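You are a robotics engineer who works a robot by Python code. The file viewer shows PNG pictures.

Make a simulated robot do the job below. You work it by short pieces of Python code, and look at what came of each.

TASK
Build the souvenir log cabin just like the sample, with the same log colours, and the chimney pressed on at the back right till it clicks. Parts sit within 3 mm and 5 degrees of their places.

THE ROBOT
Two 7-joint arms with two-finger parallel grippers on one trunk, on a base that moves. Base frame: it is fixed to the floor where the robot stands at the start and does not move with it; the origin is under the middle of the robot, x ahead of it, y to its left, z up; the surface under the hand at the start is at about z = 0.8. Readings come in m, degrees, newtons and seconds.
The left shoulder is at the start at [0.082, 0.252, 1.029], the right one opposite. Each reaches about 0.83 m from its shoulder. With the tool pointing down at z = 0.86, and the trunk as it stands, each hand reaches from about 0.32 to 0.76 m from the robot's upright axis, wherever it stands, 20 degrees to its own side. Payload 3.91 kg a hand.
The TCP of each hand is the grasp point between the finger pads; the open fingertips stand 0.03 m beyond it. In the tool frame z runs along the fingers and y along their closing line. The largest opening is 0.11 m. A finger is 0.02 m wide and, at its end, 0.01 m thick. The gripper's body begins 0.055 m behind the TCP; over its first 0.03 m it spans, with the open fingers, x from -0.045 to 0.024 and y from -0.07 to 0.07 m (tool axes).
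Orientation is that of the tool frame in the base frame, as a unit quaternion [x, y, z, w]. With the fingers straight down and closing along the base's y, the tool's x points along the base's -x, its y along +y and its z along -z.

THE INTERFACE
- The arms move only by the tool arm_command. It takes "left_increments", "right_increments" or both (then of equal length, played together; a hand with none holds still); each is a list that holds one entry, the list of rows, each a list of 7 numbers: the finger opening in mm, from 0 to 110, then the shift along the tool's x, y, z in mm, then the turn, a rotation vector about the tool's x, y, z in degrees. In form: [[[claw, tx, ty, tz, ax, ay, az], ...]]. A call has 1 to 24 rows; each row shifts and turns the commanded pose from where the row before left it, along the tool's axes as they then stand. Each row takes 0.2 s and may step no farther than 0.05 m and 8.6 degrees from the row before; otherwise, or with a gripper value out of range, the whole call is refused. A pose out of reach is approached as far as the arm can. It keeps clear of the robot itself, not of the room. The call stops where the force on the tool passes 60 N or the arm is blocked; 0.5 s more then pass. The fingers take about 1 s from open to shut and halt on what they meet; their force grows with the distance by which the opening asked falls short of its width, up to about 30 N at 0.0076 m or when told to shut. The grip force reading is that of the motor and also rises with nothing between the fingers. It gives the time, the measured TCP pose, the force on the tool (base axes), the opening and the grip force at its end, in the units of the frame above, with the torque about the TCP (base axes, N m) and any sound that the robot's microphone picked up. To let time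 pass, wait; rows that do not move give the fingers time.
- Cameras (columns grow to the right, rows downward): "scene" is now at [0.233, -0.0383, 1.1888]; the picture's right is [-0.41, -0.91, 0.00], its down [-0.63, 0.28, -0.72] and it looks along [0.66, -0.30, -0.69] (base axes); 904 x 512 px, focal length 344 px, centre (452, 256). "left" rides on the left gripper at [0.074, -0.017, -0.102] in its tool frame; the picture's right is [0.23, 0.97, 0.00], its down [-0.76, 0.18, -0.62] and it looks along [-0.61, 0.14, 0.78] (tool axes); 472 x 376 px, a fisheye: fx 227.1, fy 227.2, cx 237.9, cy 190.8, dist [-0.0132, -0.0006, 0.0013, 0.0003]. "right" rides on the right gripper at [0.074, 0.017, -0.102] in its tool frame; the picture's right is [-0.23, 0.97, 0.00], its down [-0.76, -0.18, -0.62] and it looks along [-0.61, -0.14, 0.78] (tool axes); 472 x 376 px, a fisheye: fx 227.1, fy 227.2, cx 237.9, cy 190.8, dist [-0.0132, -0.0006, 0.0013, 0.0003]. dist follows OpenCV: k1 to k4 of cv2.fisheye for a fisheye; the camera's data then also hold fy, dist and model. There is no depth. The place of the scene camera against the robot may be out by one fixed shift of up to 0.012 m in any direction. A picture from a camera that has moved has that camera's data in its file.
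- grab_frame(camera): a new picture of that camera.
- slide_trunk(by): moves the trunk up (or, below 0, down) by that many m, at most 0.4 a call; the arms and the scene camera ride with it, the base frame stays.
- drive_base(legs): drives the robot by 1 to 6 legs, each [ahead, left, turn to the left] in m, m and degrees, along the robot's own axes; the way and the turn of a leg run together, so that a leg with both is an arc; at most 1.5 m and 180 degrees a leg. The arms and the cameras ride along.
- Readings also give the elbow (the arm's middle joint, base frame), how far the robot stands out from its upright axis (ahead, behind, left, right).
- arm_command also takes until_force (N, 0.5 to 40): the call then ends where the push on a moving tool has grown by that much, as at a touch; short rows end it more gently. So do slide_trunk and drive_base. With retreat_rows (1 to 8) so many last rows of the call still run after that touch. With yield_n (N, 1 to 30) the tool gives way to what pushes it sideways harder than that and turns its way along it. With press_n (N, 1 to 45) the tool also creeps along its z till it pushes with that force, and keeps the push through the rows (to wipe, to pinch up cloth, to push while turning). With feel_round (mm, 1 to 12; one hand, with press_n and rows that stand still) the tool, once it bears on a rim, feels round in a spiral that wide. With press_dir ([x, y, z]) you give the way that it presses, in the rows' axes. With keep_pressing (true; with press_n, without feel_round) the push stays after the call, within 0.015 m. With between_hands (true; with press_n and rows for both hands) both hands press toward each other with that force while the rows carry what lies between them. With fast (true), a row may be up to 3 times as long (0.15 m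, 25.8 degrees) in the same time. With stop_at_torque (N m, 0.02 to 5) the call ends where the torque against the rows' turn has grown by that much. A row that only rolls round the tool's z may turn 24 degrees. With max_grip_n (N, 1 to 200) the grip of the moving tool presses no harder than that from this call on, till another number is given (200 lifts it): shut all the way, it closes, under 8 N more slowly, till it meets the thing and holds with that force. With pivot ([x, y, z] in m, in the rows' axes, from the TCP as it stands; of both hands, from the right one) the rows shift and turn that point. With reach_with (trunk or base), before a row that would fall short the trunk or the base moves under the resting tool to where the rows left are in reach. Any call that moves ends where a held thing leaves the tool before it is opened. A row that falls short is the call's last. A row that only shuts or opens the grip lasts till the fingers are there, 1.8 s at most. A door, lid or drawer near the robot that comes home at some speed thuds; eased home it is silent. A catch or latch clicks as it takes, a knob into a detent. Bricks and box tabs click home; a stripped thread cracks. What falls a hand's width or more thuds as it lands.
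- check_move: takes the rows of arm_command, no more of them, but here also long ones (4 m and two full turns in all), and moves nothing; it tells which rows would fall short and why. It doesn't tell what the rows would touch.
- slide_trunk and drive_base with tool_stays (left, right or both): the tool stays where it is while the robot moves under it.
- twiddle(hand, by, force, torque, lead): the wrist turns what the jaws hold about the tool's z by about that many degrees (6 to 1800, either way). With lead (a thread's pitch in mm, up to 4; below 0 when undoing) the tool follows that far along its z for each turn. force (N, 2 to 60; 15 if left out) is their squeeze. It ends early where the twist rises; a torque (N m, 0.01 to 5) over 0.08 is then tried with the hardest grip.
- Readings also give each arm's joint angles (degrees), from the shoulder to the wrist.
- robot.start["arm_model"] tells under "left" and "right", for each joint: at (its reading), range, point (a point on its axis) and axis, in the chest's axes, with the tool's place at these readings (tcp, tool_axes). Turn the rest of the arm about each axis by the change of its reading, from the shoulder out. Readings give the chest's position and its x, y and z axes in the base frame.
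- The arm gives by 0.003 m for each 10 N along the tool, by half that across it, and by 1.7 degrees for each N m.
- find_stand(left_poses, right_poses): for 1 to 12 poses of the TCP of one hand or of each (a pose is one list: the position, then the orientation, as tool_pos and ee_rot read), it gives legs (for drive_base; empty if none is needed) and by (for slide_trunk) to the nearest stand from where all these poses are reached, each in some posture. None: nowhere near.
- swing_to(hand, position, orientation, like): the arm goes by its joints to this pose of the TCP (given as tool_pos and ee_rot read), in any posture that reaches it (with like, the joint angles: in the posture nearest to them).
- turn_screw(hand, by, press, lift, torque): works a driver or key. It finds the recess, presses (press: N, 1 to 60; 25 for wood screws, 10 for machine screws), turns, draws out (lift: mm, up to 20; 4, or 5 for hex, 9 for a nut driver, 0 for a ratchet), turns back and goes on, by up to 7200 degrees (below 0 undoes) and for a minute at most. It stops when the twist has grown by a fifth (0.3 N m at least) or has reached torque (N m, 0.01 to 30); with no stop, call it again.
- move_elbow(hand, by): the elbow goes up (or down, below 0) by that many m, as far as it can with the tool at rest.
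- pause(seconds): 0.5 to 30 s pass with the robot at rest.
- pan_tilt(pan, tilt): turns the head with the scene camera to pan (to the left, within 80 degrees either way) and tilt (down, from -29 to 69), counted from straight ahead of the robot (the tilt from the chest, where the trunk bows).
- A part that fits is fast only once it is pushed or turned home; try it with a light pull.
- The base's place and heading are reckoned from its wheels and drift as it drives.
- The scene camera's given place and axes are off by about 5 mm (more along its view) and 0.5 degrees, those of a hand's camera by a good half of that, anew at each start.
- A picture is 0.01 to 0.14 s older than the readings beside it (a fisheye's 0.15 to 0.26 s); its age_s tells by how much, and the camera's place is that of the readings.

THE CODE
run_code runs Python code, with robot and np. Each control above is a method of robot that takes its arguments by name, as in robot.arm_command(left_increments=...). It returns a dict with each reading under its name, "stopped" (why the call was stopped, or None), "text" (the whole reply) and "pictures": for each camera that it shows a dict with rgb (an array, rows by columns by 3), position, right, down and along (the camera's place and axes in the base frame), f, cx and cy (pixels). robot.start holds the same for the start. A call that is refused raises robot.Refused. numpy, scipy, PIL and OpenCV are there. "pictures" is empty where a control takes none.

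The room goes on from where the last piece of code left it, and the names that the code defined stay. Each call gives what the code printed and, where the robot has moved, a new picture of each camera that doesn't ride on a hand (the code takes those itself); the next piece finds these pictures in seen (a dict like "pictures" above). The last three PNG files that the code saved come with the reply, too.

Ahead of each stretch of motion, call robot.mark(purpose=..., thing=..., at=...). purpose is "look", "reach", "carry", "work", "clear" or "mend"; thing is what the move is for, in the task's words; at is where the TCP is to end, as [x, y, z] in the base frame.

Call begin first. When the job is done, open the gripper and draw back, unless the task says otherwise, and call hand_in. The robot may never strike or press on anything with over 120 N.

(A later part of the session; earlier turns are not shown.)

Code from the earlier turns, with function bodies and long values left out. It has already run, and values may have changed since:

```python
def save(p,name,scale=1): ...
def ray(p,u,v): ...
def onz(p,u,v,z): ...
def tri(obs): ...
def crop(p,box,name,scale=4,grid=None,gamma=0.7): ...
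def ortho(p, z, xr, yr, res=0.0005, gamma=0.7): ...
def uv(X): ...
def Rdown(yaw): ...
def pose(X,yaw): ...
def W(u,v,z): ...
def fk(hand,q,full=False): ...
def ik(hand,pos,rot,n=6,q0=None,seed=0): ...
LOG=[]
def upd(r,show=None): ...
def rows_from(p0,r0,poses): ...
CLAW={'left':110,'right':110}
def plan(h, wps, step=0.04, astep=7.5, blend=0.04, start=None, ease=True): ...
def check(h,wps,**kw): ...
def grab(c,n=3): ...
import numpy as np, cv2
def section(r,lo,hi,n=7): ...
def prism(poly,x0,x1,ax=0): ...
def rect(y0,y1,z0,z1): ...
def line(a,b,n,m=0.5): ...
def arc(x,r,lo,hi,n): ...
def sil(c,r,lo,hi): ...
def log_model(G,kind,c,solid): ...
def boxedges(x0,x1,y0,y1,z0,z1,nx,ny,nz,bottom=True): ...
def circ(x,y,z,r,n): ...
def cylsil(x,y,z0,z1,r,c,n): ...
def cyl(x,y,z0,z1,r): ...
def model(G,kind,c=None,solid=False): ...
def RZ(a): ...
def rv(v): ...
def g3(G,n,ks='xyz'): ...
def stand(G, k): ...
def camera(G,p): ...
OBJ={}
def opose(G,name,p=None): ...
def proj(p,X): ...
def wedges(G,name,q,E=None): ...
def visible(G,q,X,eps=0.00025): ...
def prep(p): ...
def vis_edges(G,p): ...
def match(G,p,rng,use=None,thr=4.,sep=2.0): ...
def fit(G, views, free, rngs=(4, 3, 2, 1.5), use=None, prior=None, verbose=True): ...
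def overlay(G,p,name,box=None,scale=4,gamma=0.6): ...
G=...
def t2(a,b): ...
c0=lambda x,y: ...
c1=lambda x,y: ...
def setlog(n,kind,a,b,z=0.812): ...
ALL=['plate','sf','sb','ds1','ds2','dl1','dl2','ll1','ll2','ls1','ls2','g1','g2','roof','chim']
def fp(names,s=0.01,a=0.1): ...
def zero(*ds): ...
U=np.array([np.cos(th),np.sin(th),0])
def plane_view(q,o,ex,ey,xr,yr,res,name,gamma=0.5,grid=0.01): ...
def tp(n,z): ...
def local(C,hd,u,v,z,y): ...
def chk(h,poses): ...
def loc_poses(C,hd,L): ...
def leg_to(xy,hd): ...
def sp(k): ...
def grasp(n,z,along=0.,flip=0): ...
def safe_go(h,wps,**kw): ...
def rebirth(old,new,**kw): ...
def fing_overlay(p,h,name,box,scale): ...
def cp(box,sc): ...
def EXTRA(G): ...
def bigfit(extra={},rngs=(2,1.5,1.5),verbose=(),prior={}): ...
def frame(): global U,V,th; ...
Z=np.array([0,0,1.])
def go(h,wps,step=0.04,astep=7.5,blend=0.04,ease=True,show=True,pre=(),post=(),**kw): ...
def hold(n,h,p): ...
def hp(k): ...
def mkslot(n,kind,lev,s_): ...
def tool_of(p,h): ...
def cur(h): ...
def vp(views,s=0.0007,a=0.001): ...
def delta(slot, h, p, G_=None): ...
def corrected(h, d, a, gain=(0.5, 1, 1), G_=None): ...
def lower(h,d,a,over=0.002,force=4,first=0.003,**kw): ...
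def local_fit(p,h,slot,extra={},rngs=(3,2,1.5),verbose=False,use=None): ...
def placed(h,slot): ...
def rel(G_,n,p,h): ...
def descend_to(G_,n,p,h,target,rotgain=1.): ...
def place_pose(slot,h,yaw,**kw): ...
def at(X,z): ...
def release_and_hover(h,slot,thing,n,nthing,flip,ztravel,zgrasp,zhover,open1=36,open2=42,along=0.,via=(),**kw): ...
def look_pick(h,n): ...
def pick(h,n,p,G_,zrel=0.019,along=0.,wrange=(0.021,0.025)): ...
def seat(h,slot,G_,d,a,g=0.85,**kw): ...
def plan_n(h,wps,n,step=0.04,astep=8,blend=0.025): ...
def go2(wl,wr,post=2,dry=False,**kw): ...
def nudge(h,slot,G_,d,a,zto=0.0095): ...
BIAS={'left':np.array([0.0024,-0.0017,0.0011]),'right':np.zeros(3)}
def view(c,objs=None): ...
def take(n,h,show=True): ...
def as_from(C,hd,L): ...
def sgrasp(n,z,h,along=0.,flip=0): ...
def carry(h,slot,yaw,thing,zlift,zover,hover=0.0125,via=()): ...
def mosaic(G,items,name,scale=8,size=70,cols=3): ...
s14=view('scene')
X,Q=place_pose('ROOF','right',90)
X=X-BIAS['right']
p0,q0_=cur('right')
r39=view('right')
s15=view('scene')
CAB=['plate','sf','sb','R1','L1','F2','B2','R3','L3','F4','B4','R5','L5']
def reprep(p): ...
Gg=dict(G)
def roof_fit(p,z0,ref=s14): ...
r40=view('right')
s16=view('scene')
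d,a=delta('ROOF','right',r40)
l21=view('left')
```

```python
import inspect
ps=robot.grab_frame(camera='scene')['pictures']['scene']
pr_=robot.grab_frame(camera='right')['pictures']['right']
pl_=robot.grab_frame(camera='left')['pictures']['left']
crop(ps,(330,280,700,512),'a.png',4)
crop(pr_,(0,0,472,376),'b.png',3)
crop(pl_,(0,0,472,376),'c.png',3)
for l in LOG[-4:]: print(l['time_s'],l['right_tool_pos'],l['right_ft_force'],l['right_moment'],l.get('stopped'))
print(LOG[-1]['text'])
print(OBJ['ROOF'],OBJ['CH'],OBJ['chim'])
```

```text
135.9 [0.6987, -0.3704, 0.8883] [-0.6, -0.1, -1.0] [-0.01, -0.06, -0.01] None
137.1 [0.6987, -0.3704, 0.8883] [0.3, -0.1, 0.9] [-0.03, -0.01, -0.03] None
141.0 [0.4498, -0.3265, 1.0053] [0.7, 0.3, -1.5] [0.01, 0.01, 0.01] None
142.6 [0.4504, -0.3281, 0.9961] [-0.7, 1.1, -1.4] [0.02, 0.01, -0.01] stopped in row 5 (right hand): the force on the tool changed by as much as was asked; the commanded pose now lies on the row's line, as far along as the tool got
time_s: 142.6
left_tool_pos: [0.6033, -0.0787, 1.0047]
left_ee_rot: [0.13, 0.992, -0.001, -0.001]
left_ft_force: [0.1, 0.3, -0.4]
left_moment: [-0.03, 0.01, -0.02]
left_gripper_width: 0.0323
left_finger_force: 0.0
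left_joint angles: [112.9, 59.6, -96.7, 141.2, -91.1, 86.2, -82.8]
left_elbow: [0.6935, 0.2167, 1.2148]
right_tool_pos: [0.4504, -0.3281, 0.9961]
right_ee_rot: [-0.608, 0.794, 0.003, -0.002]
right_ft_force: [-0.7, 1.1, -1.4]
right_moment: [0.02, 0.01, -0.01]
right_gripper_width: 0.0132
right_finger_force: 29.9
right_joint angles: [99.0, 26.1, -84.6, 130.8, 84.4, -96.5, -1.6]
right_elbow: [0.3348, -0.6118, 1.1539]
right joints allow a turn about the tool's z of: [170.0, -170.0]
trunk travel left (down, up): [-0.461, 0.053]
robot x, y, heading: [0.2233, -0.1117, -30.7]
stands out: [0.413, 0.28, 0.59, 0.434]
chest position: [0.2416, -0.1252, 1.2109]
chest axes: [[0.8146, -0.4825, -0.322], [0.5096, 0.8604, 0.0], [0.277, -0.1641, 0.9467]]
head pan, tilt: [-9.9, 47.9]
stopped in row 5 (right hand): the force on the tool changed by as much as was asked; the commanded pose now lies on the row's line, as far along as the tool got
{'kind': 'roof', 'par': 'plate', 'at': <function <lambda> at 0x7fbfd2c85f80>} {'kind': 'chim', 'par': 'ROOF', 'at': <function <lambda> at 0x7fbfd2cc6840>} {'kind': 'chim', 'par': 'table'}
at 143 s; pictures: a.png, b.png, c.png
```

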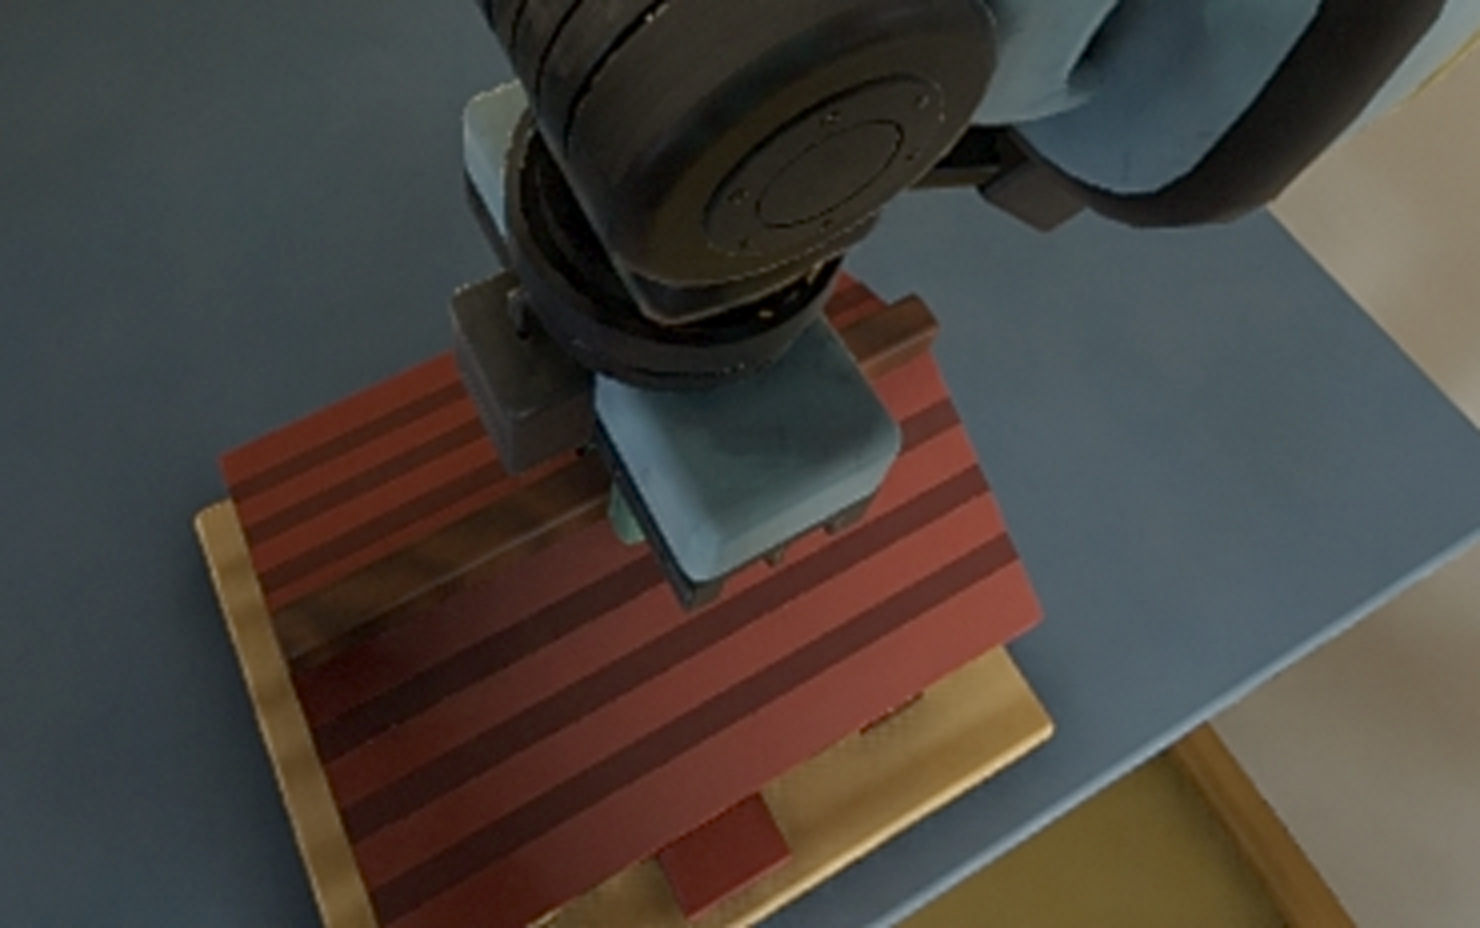

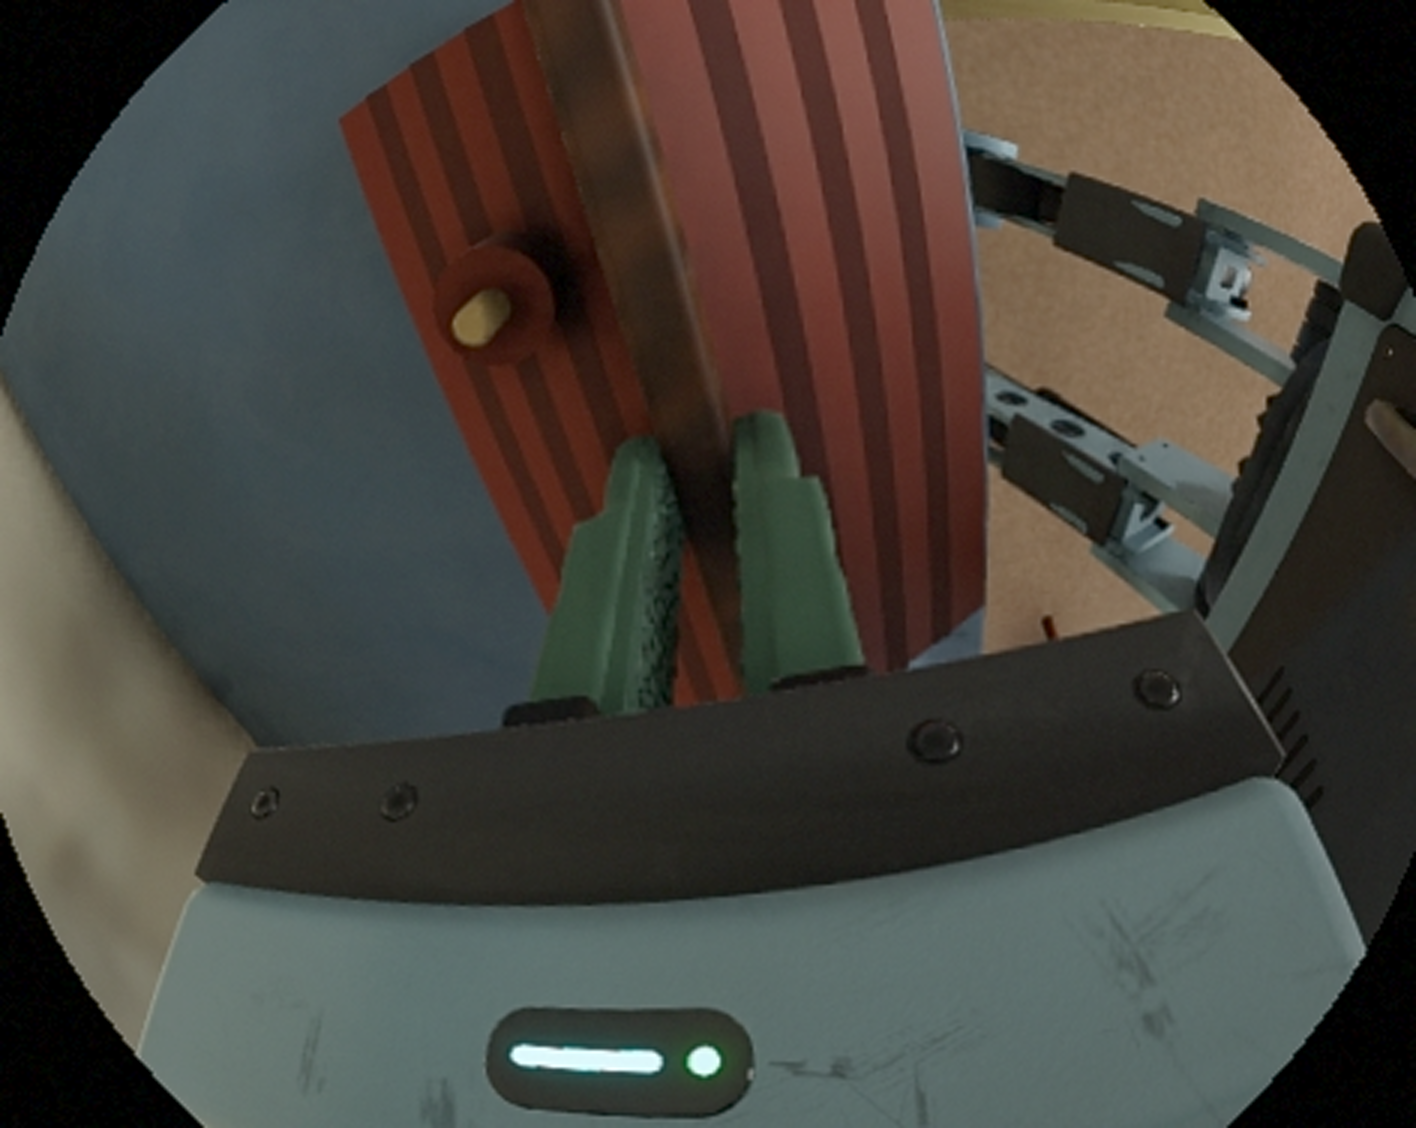

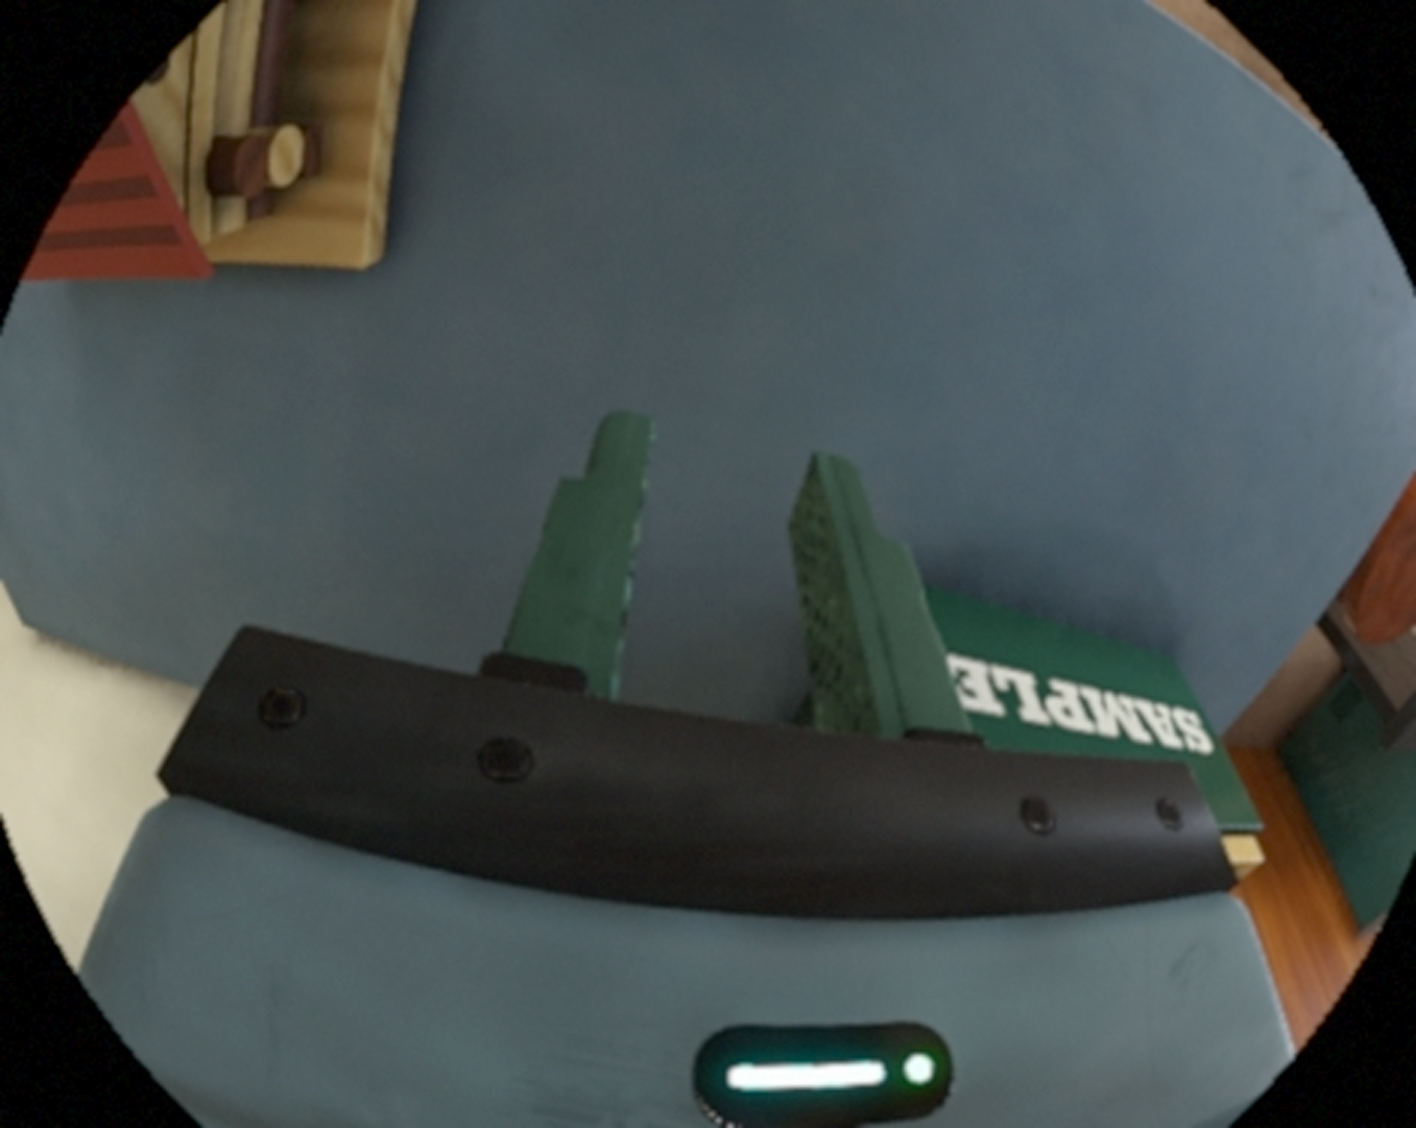

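```python
for l in LOG:
    if l.get('stopped'): print(l['time_s'],l['left_ft_force'],l['right_ft_force'],l['right_moment'],l['stopped'][:90])
r=upd(robot.pause(seconds=1.0),'right')
print(r['text'][-300:])
pl=view('left'); overlay(G,pl,'a.png',(0,0,160,110),8)
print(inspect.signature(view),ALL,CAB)
```

```text
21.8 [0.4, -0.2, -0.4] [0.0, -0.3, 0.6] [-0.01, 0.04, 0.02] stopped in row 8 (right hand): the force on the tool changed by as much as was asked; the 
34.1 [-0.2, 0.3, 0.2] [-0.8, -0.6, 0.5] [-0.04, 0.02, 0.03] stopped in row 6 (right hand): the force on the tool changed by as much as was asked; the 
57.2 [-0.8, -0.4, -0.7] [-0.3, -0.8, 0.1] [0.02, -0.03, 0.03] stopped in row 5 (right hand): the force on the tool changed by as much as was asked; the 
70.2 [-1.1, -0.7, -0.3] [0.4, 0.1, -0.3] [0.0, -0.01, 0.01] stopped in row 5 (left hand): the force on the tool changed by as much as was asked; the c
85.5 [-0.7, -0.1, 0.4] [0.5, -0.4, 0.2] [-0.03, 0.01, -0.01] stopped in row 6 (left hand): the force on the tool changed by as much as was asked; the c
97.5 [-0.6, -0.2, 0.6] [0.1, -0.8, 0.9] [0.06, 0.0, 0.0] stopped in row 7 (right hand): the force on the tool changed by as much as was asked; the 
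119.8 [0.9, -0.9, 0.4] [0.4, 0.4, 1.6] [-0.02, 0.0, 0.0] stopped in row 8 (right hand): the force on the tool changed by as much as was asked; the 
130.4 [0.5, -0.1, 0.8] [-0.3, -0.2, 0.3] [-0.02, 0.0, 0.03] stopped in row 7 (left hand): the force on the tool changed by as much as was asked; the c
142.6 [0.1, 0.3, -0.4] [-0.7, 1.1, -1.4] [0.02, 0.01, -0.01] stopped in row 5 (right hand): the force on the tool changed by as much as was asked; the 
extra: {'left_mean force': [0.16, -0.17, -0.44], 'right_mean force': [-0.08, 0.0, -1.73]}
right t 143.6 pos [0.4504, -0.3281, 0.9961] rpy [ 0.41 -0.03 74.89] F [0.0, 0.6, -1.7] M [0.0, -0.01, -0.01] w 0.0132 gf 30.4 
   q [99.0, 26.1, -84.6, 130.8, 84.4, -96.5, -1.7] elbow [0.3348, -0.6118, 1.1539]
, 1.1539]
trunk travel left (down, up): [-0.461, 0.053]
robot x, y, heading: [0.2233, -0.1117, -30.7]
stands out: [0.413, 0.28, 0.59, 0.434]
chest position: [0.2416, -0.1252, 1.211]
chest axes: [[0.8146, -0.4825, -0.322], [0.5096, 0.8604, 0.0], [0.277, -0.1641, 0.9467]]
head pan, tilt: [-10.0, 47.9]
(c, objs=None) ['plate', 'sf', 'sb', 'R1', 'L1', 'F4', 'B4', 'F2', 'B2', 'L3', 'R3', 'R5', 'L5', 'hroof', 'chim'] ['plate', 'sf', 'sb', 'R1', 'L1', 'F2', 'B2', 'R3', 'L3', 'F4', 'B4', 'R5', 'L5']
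at 144 s; pictures: scene, a.png
```

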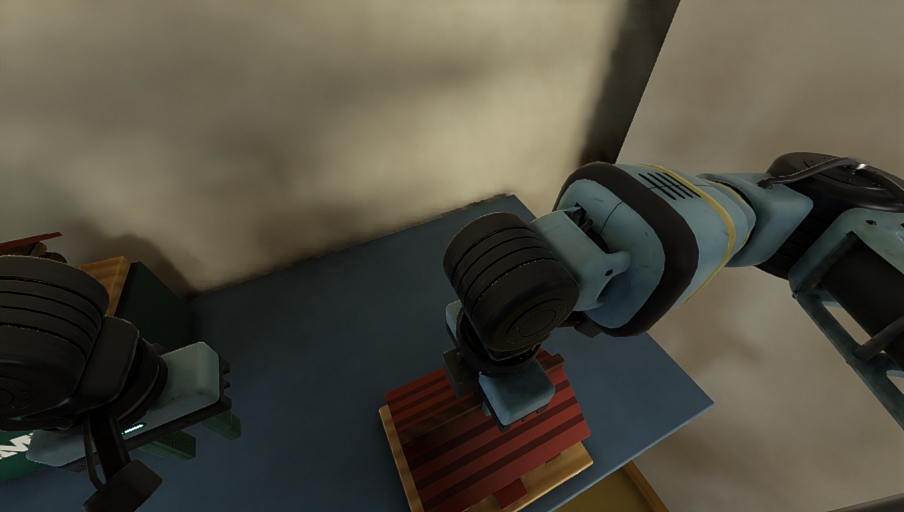

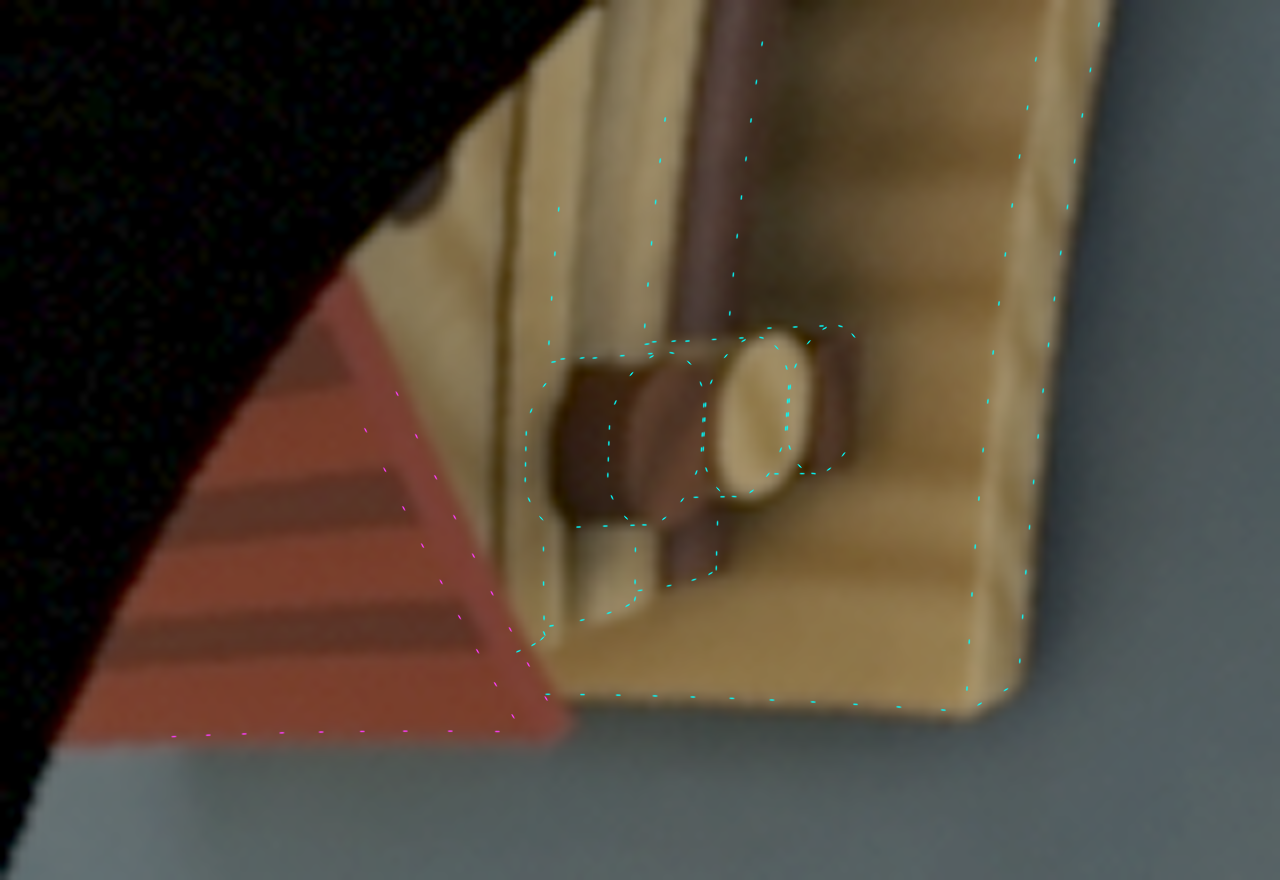

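```python
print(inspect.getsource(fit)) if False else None
pr_=view('right'); G_=dict(G)
print(hp('hroof'))
fit(G_,[pr_],{k:(0.002 if k[-1] in 'xyz' else 0.03) for k in ['hroof.'+q for q in 'xyzabc']},rngs=(3,2,1.5),use=['hroof'])
print({k:(round(G[k],4),round(G_[k],4)) for k in G if k.startswith('hroof')})
G2=dict(G_)
fit(G2,[pl],{**vp([pl],0.002,0.01)},rngs=(5,3,2,1.5),use=CAB)
overlay(G2,pl,'a.png',(0,0,160,110),8)
d,a=delta('ROOF','right',pr_,G_)
```

```text
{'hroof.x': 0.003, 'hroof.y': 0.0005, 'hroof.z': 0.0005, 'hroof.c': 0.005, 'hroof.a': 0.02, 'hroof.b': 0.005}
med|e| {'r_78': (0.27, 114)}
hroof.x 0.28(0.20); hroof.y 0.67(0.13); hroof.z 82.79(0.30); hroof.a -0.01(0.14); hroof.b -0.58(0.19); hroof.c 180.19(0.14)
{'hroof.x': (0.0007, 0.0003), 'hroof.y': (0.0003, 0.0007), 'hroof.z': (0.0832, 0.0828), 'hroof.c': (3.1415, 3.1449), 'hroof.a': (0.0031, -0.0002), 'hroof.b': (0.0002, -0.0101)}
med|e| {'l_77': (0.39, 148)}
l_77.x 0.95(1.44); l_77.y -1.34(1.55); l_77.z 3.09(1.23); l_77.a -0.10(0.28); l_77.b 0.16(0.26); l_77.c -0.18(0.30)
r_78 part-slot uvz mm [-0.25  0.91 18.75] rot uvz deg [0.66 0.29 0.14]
at 144 s; pictures: a.png
```

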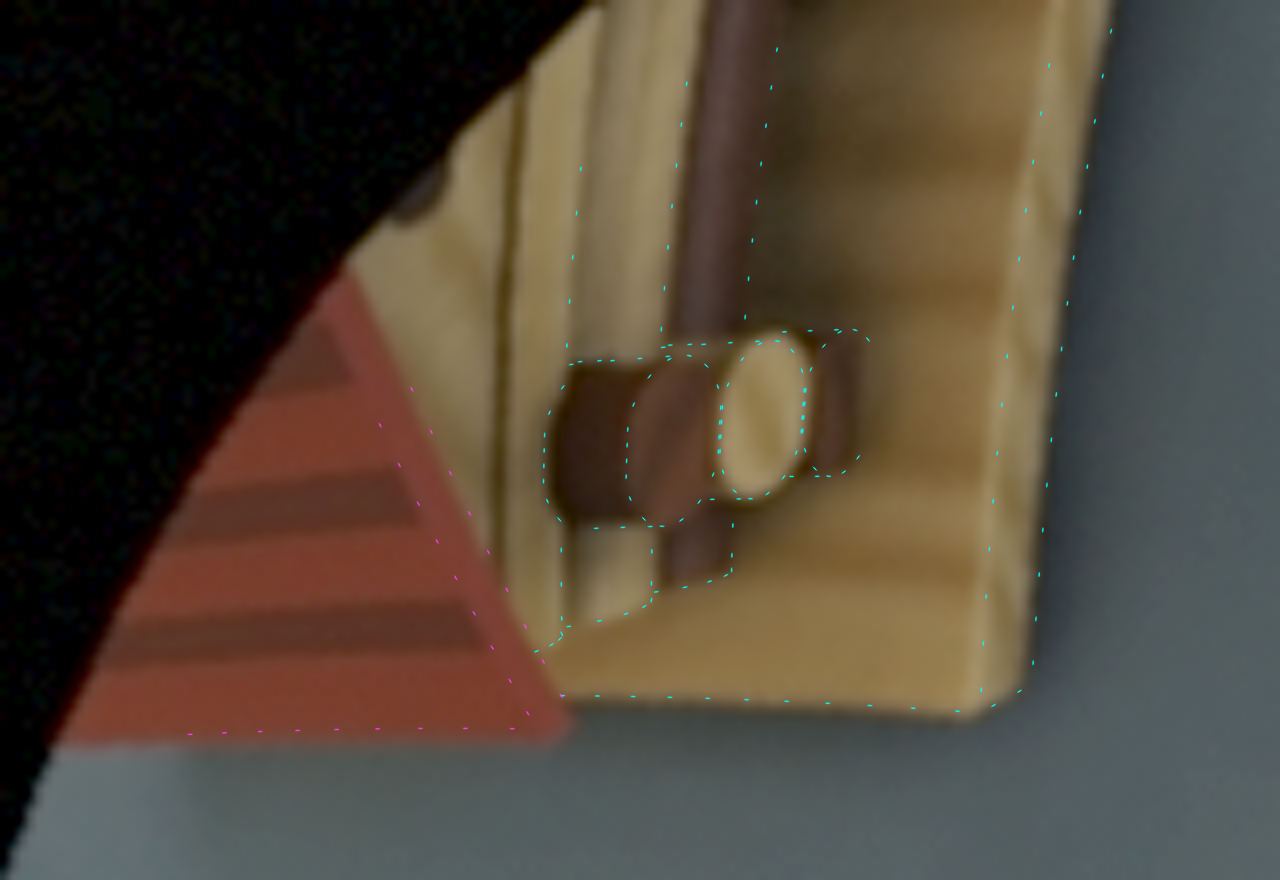

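```python
for q in 'xyzabc': G['hroof.'+q]=0.5*(G['hroof.'+q]+G_['hroof.'+q])
d=np.array([0.0,0.0012,0.0185]); a=np.radians([0.4,0.3,0.0])
X,Q=corrected('right',d,a,gain=(1,1,1)); c=CLAW['right']; print(c,uv(X-cur('right')[0])*1000)
robot.mark(purpose='carry',thing='roof',at=[float(x) for x in X-Z*d[2]])
r=go('right',[(X,Q,c),(X-Z*(d[2]+0.003),Q,c)],step=0.003,blend=0.0002,ease=False,until_force=4,post=[c,c])
pr_=view('right'); G_=dict(G)
fit(G_,[pr_],{k:(0.002 if k[-1] in 'xyz' else 0.03) for k in ['hroof.'+q for q in 'xyzabc']},rngs=(3,2,1.5),use=['hroof'])
d,a=delta('ROOF','right',pr_,G_)
```

```text
0 [-0.4345 -0.6206 -0.001 ]
STOPPED: stopped in row 3 (right hand): the force on the tool changed by as much as was asked; the commanded pose now lies on the row's line, as far along as the tool got
extra: {"right joints allow a turn about the tool's z of": [170.0, -170.0], 'stopped in row 3 (right hand)': "the force on the tool changed by as much as was asked; the commanded pose now lies on the row's line, as far along as the tool got"}
right t 144.7 pos [0.4489, -0.3284, 0.9971] rpy [-0.45  0.35 74.88] F [0.3, -0.4, -1.4] M [-0.01, 0.0, -0.01] w 0.0132 gf 30.2 
   q [99.1, 26.1, -84.9, 131.3, 83.6, -96.6, -1.1] elbow [0.3348, -0.6118, 1.1539]
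   miss uvz mm [-0.7  1.6 19.7] rot [ 0.01 -0.41 -0.01] chest [0.2417, -0.1251, 1.2109] [0.2233, -0.1117, -30.7]
med|e| {'r_79': (0.28, 113)}
hroof.x -0.56(0.21); hroof.y 1.52(0.12); hroof.z 80.45(0.32); hroof.a 0.51(0.14); hroof.b -1.49(0.21); hroof.c 180.14(0.14)
r_79 part-slot uvz mm [-1.2   2.13 19.28] rot uvz deg [1.18 0.1  0.08]
at 145 s; pictures: scene
```

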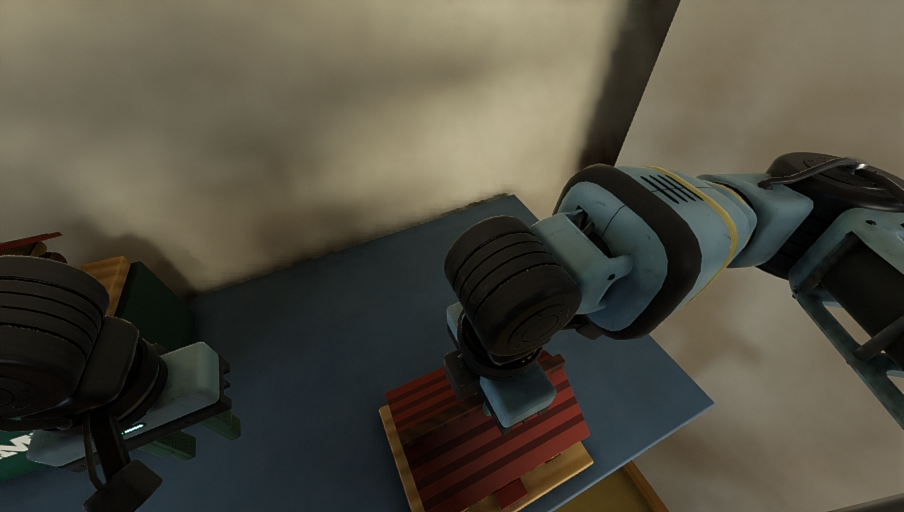

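```python
pr_=view('right'); G_=dict(G)
fit(G_,[pr_],{k:(0.002 if k[-1] in 'xyz' else 0.03) for k in ['hroof.'+q for q in 'xyzabc']},rngs=(4,3,2,1.5),use=['hroof'])
d,a=delta('ROOF','right',pr_,G_)
overlay(G_,pr_,'a.png',(90,0,350,250),5)
s17=view('scene'); s17['block']=s16['block']; Gs=roof_fit(s17,0.019)
pl=view('left'); crop(pl,(0,0,160,110),'b.png',8)
```

```text
med|e| {'r_80': (0.27, 109)}
hroof.x -0.56(0.21); hroof.y 1.53(0.12); hroof.z 80.45(0.32); hroof.a 0.47(0.14); hroof.b -1.50(0.21); hroof.c 180.16(0.14)
r_80 part-slot uvz mm [-1.21  2.13 19.28] rot uvz deg [1.19 0.06 0.1 ]
cam pose change [-0.4  0.   0.5] 0.008102846845413063
med|e| {'s_81': (0.25, 256)}
s_81.x -0.33(0.38); s_81.y 0.60(0.38); s_81.z 0.91(0.44); s_81.a 0.11(0.04); s_81.b -0.05(0.04); s_81.c -0.00(0.05); ROOF.x 0.67(0.27); ROOF.y 0.80(0.26); ROOF.z 18.08(0.62); ROOF.c -0.27(0.14); ROOF.a -0.11(0.22); ROOF.b -0.16(0.16)
at 145 s; pictures: a.png, c2.png, b.png
```

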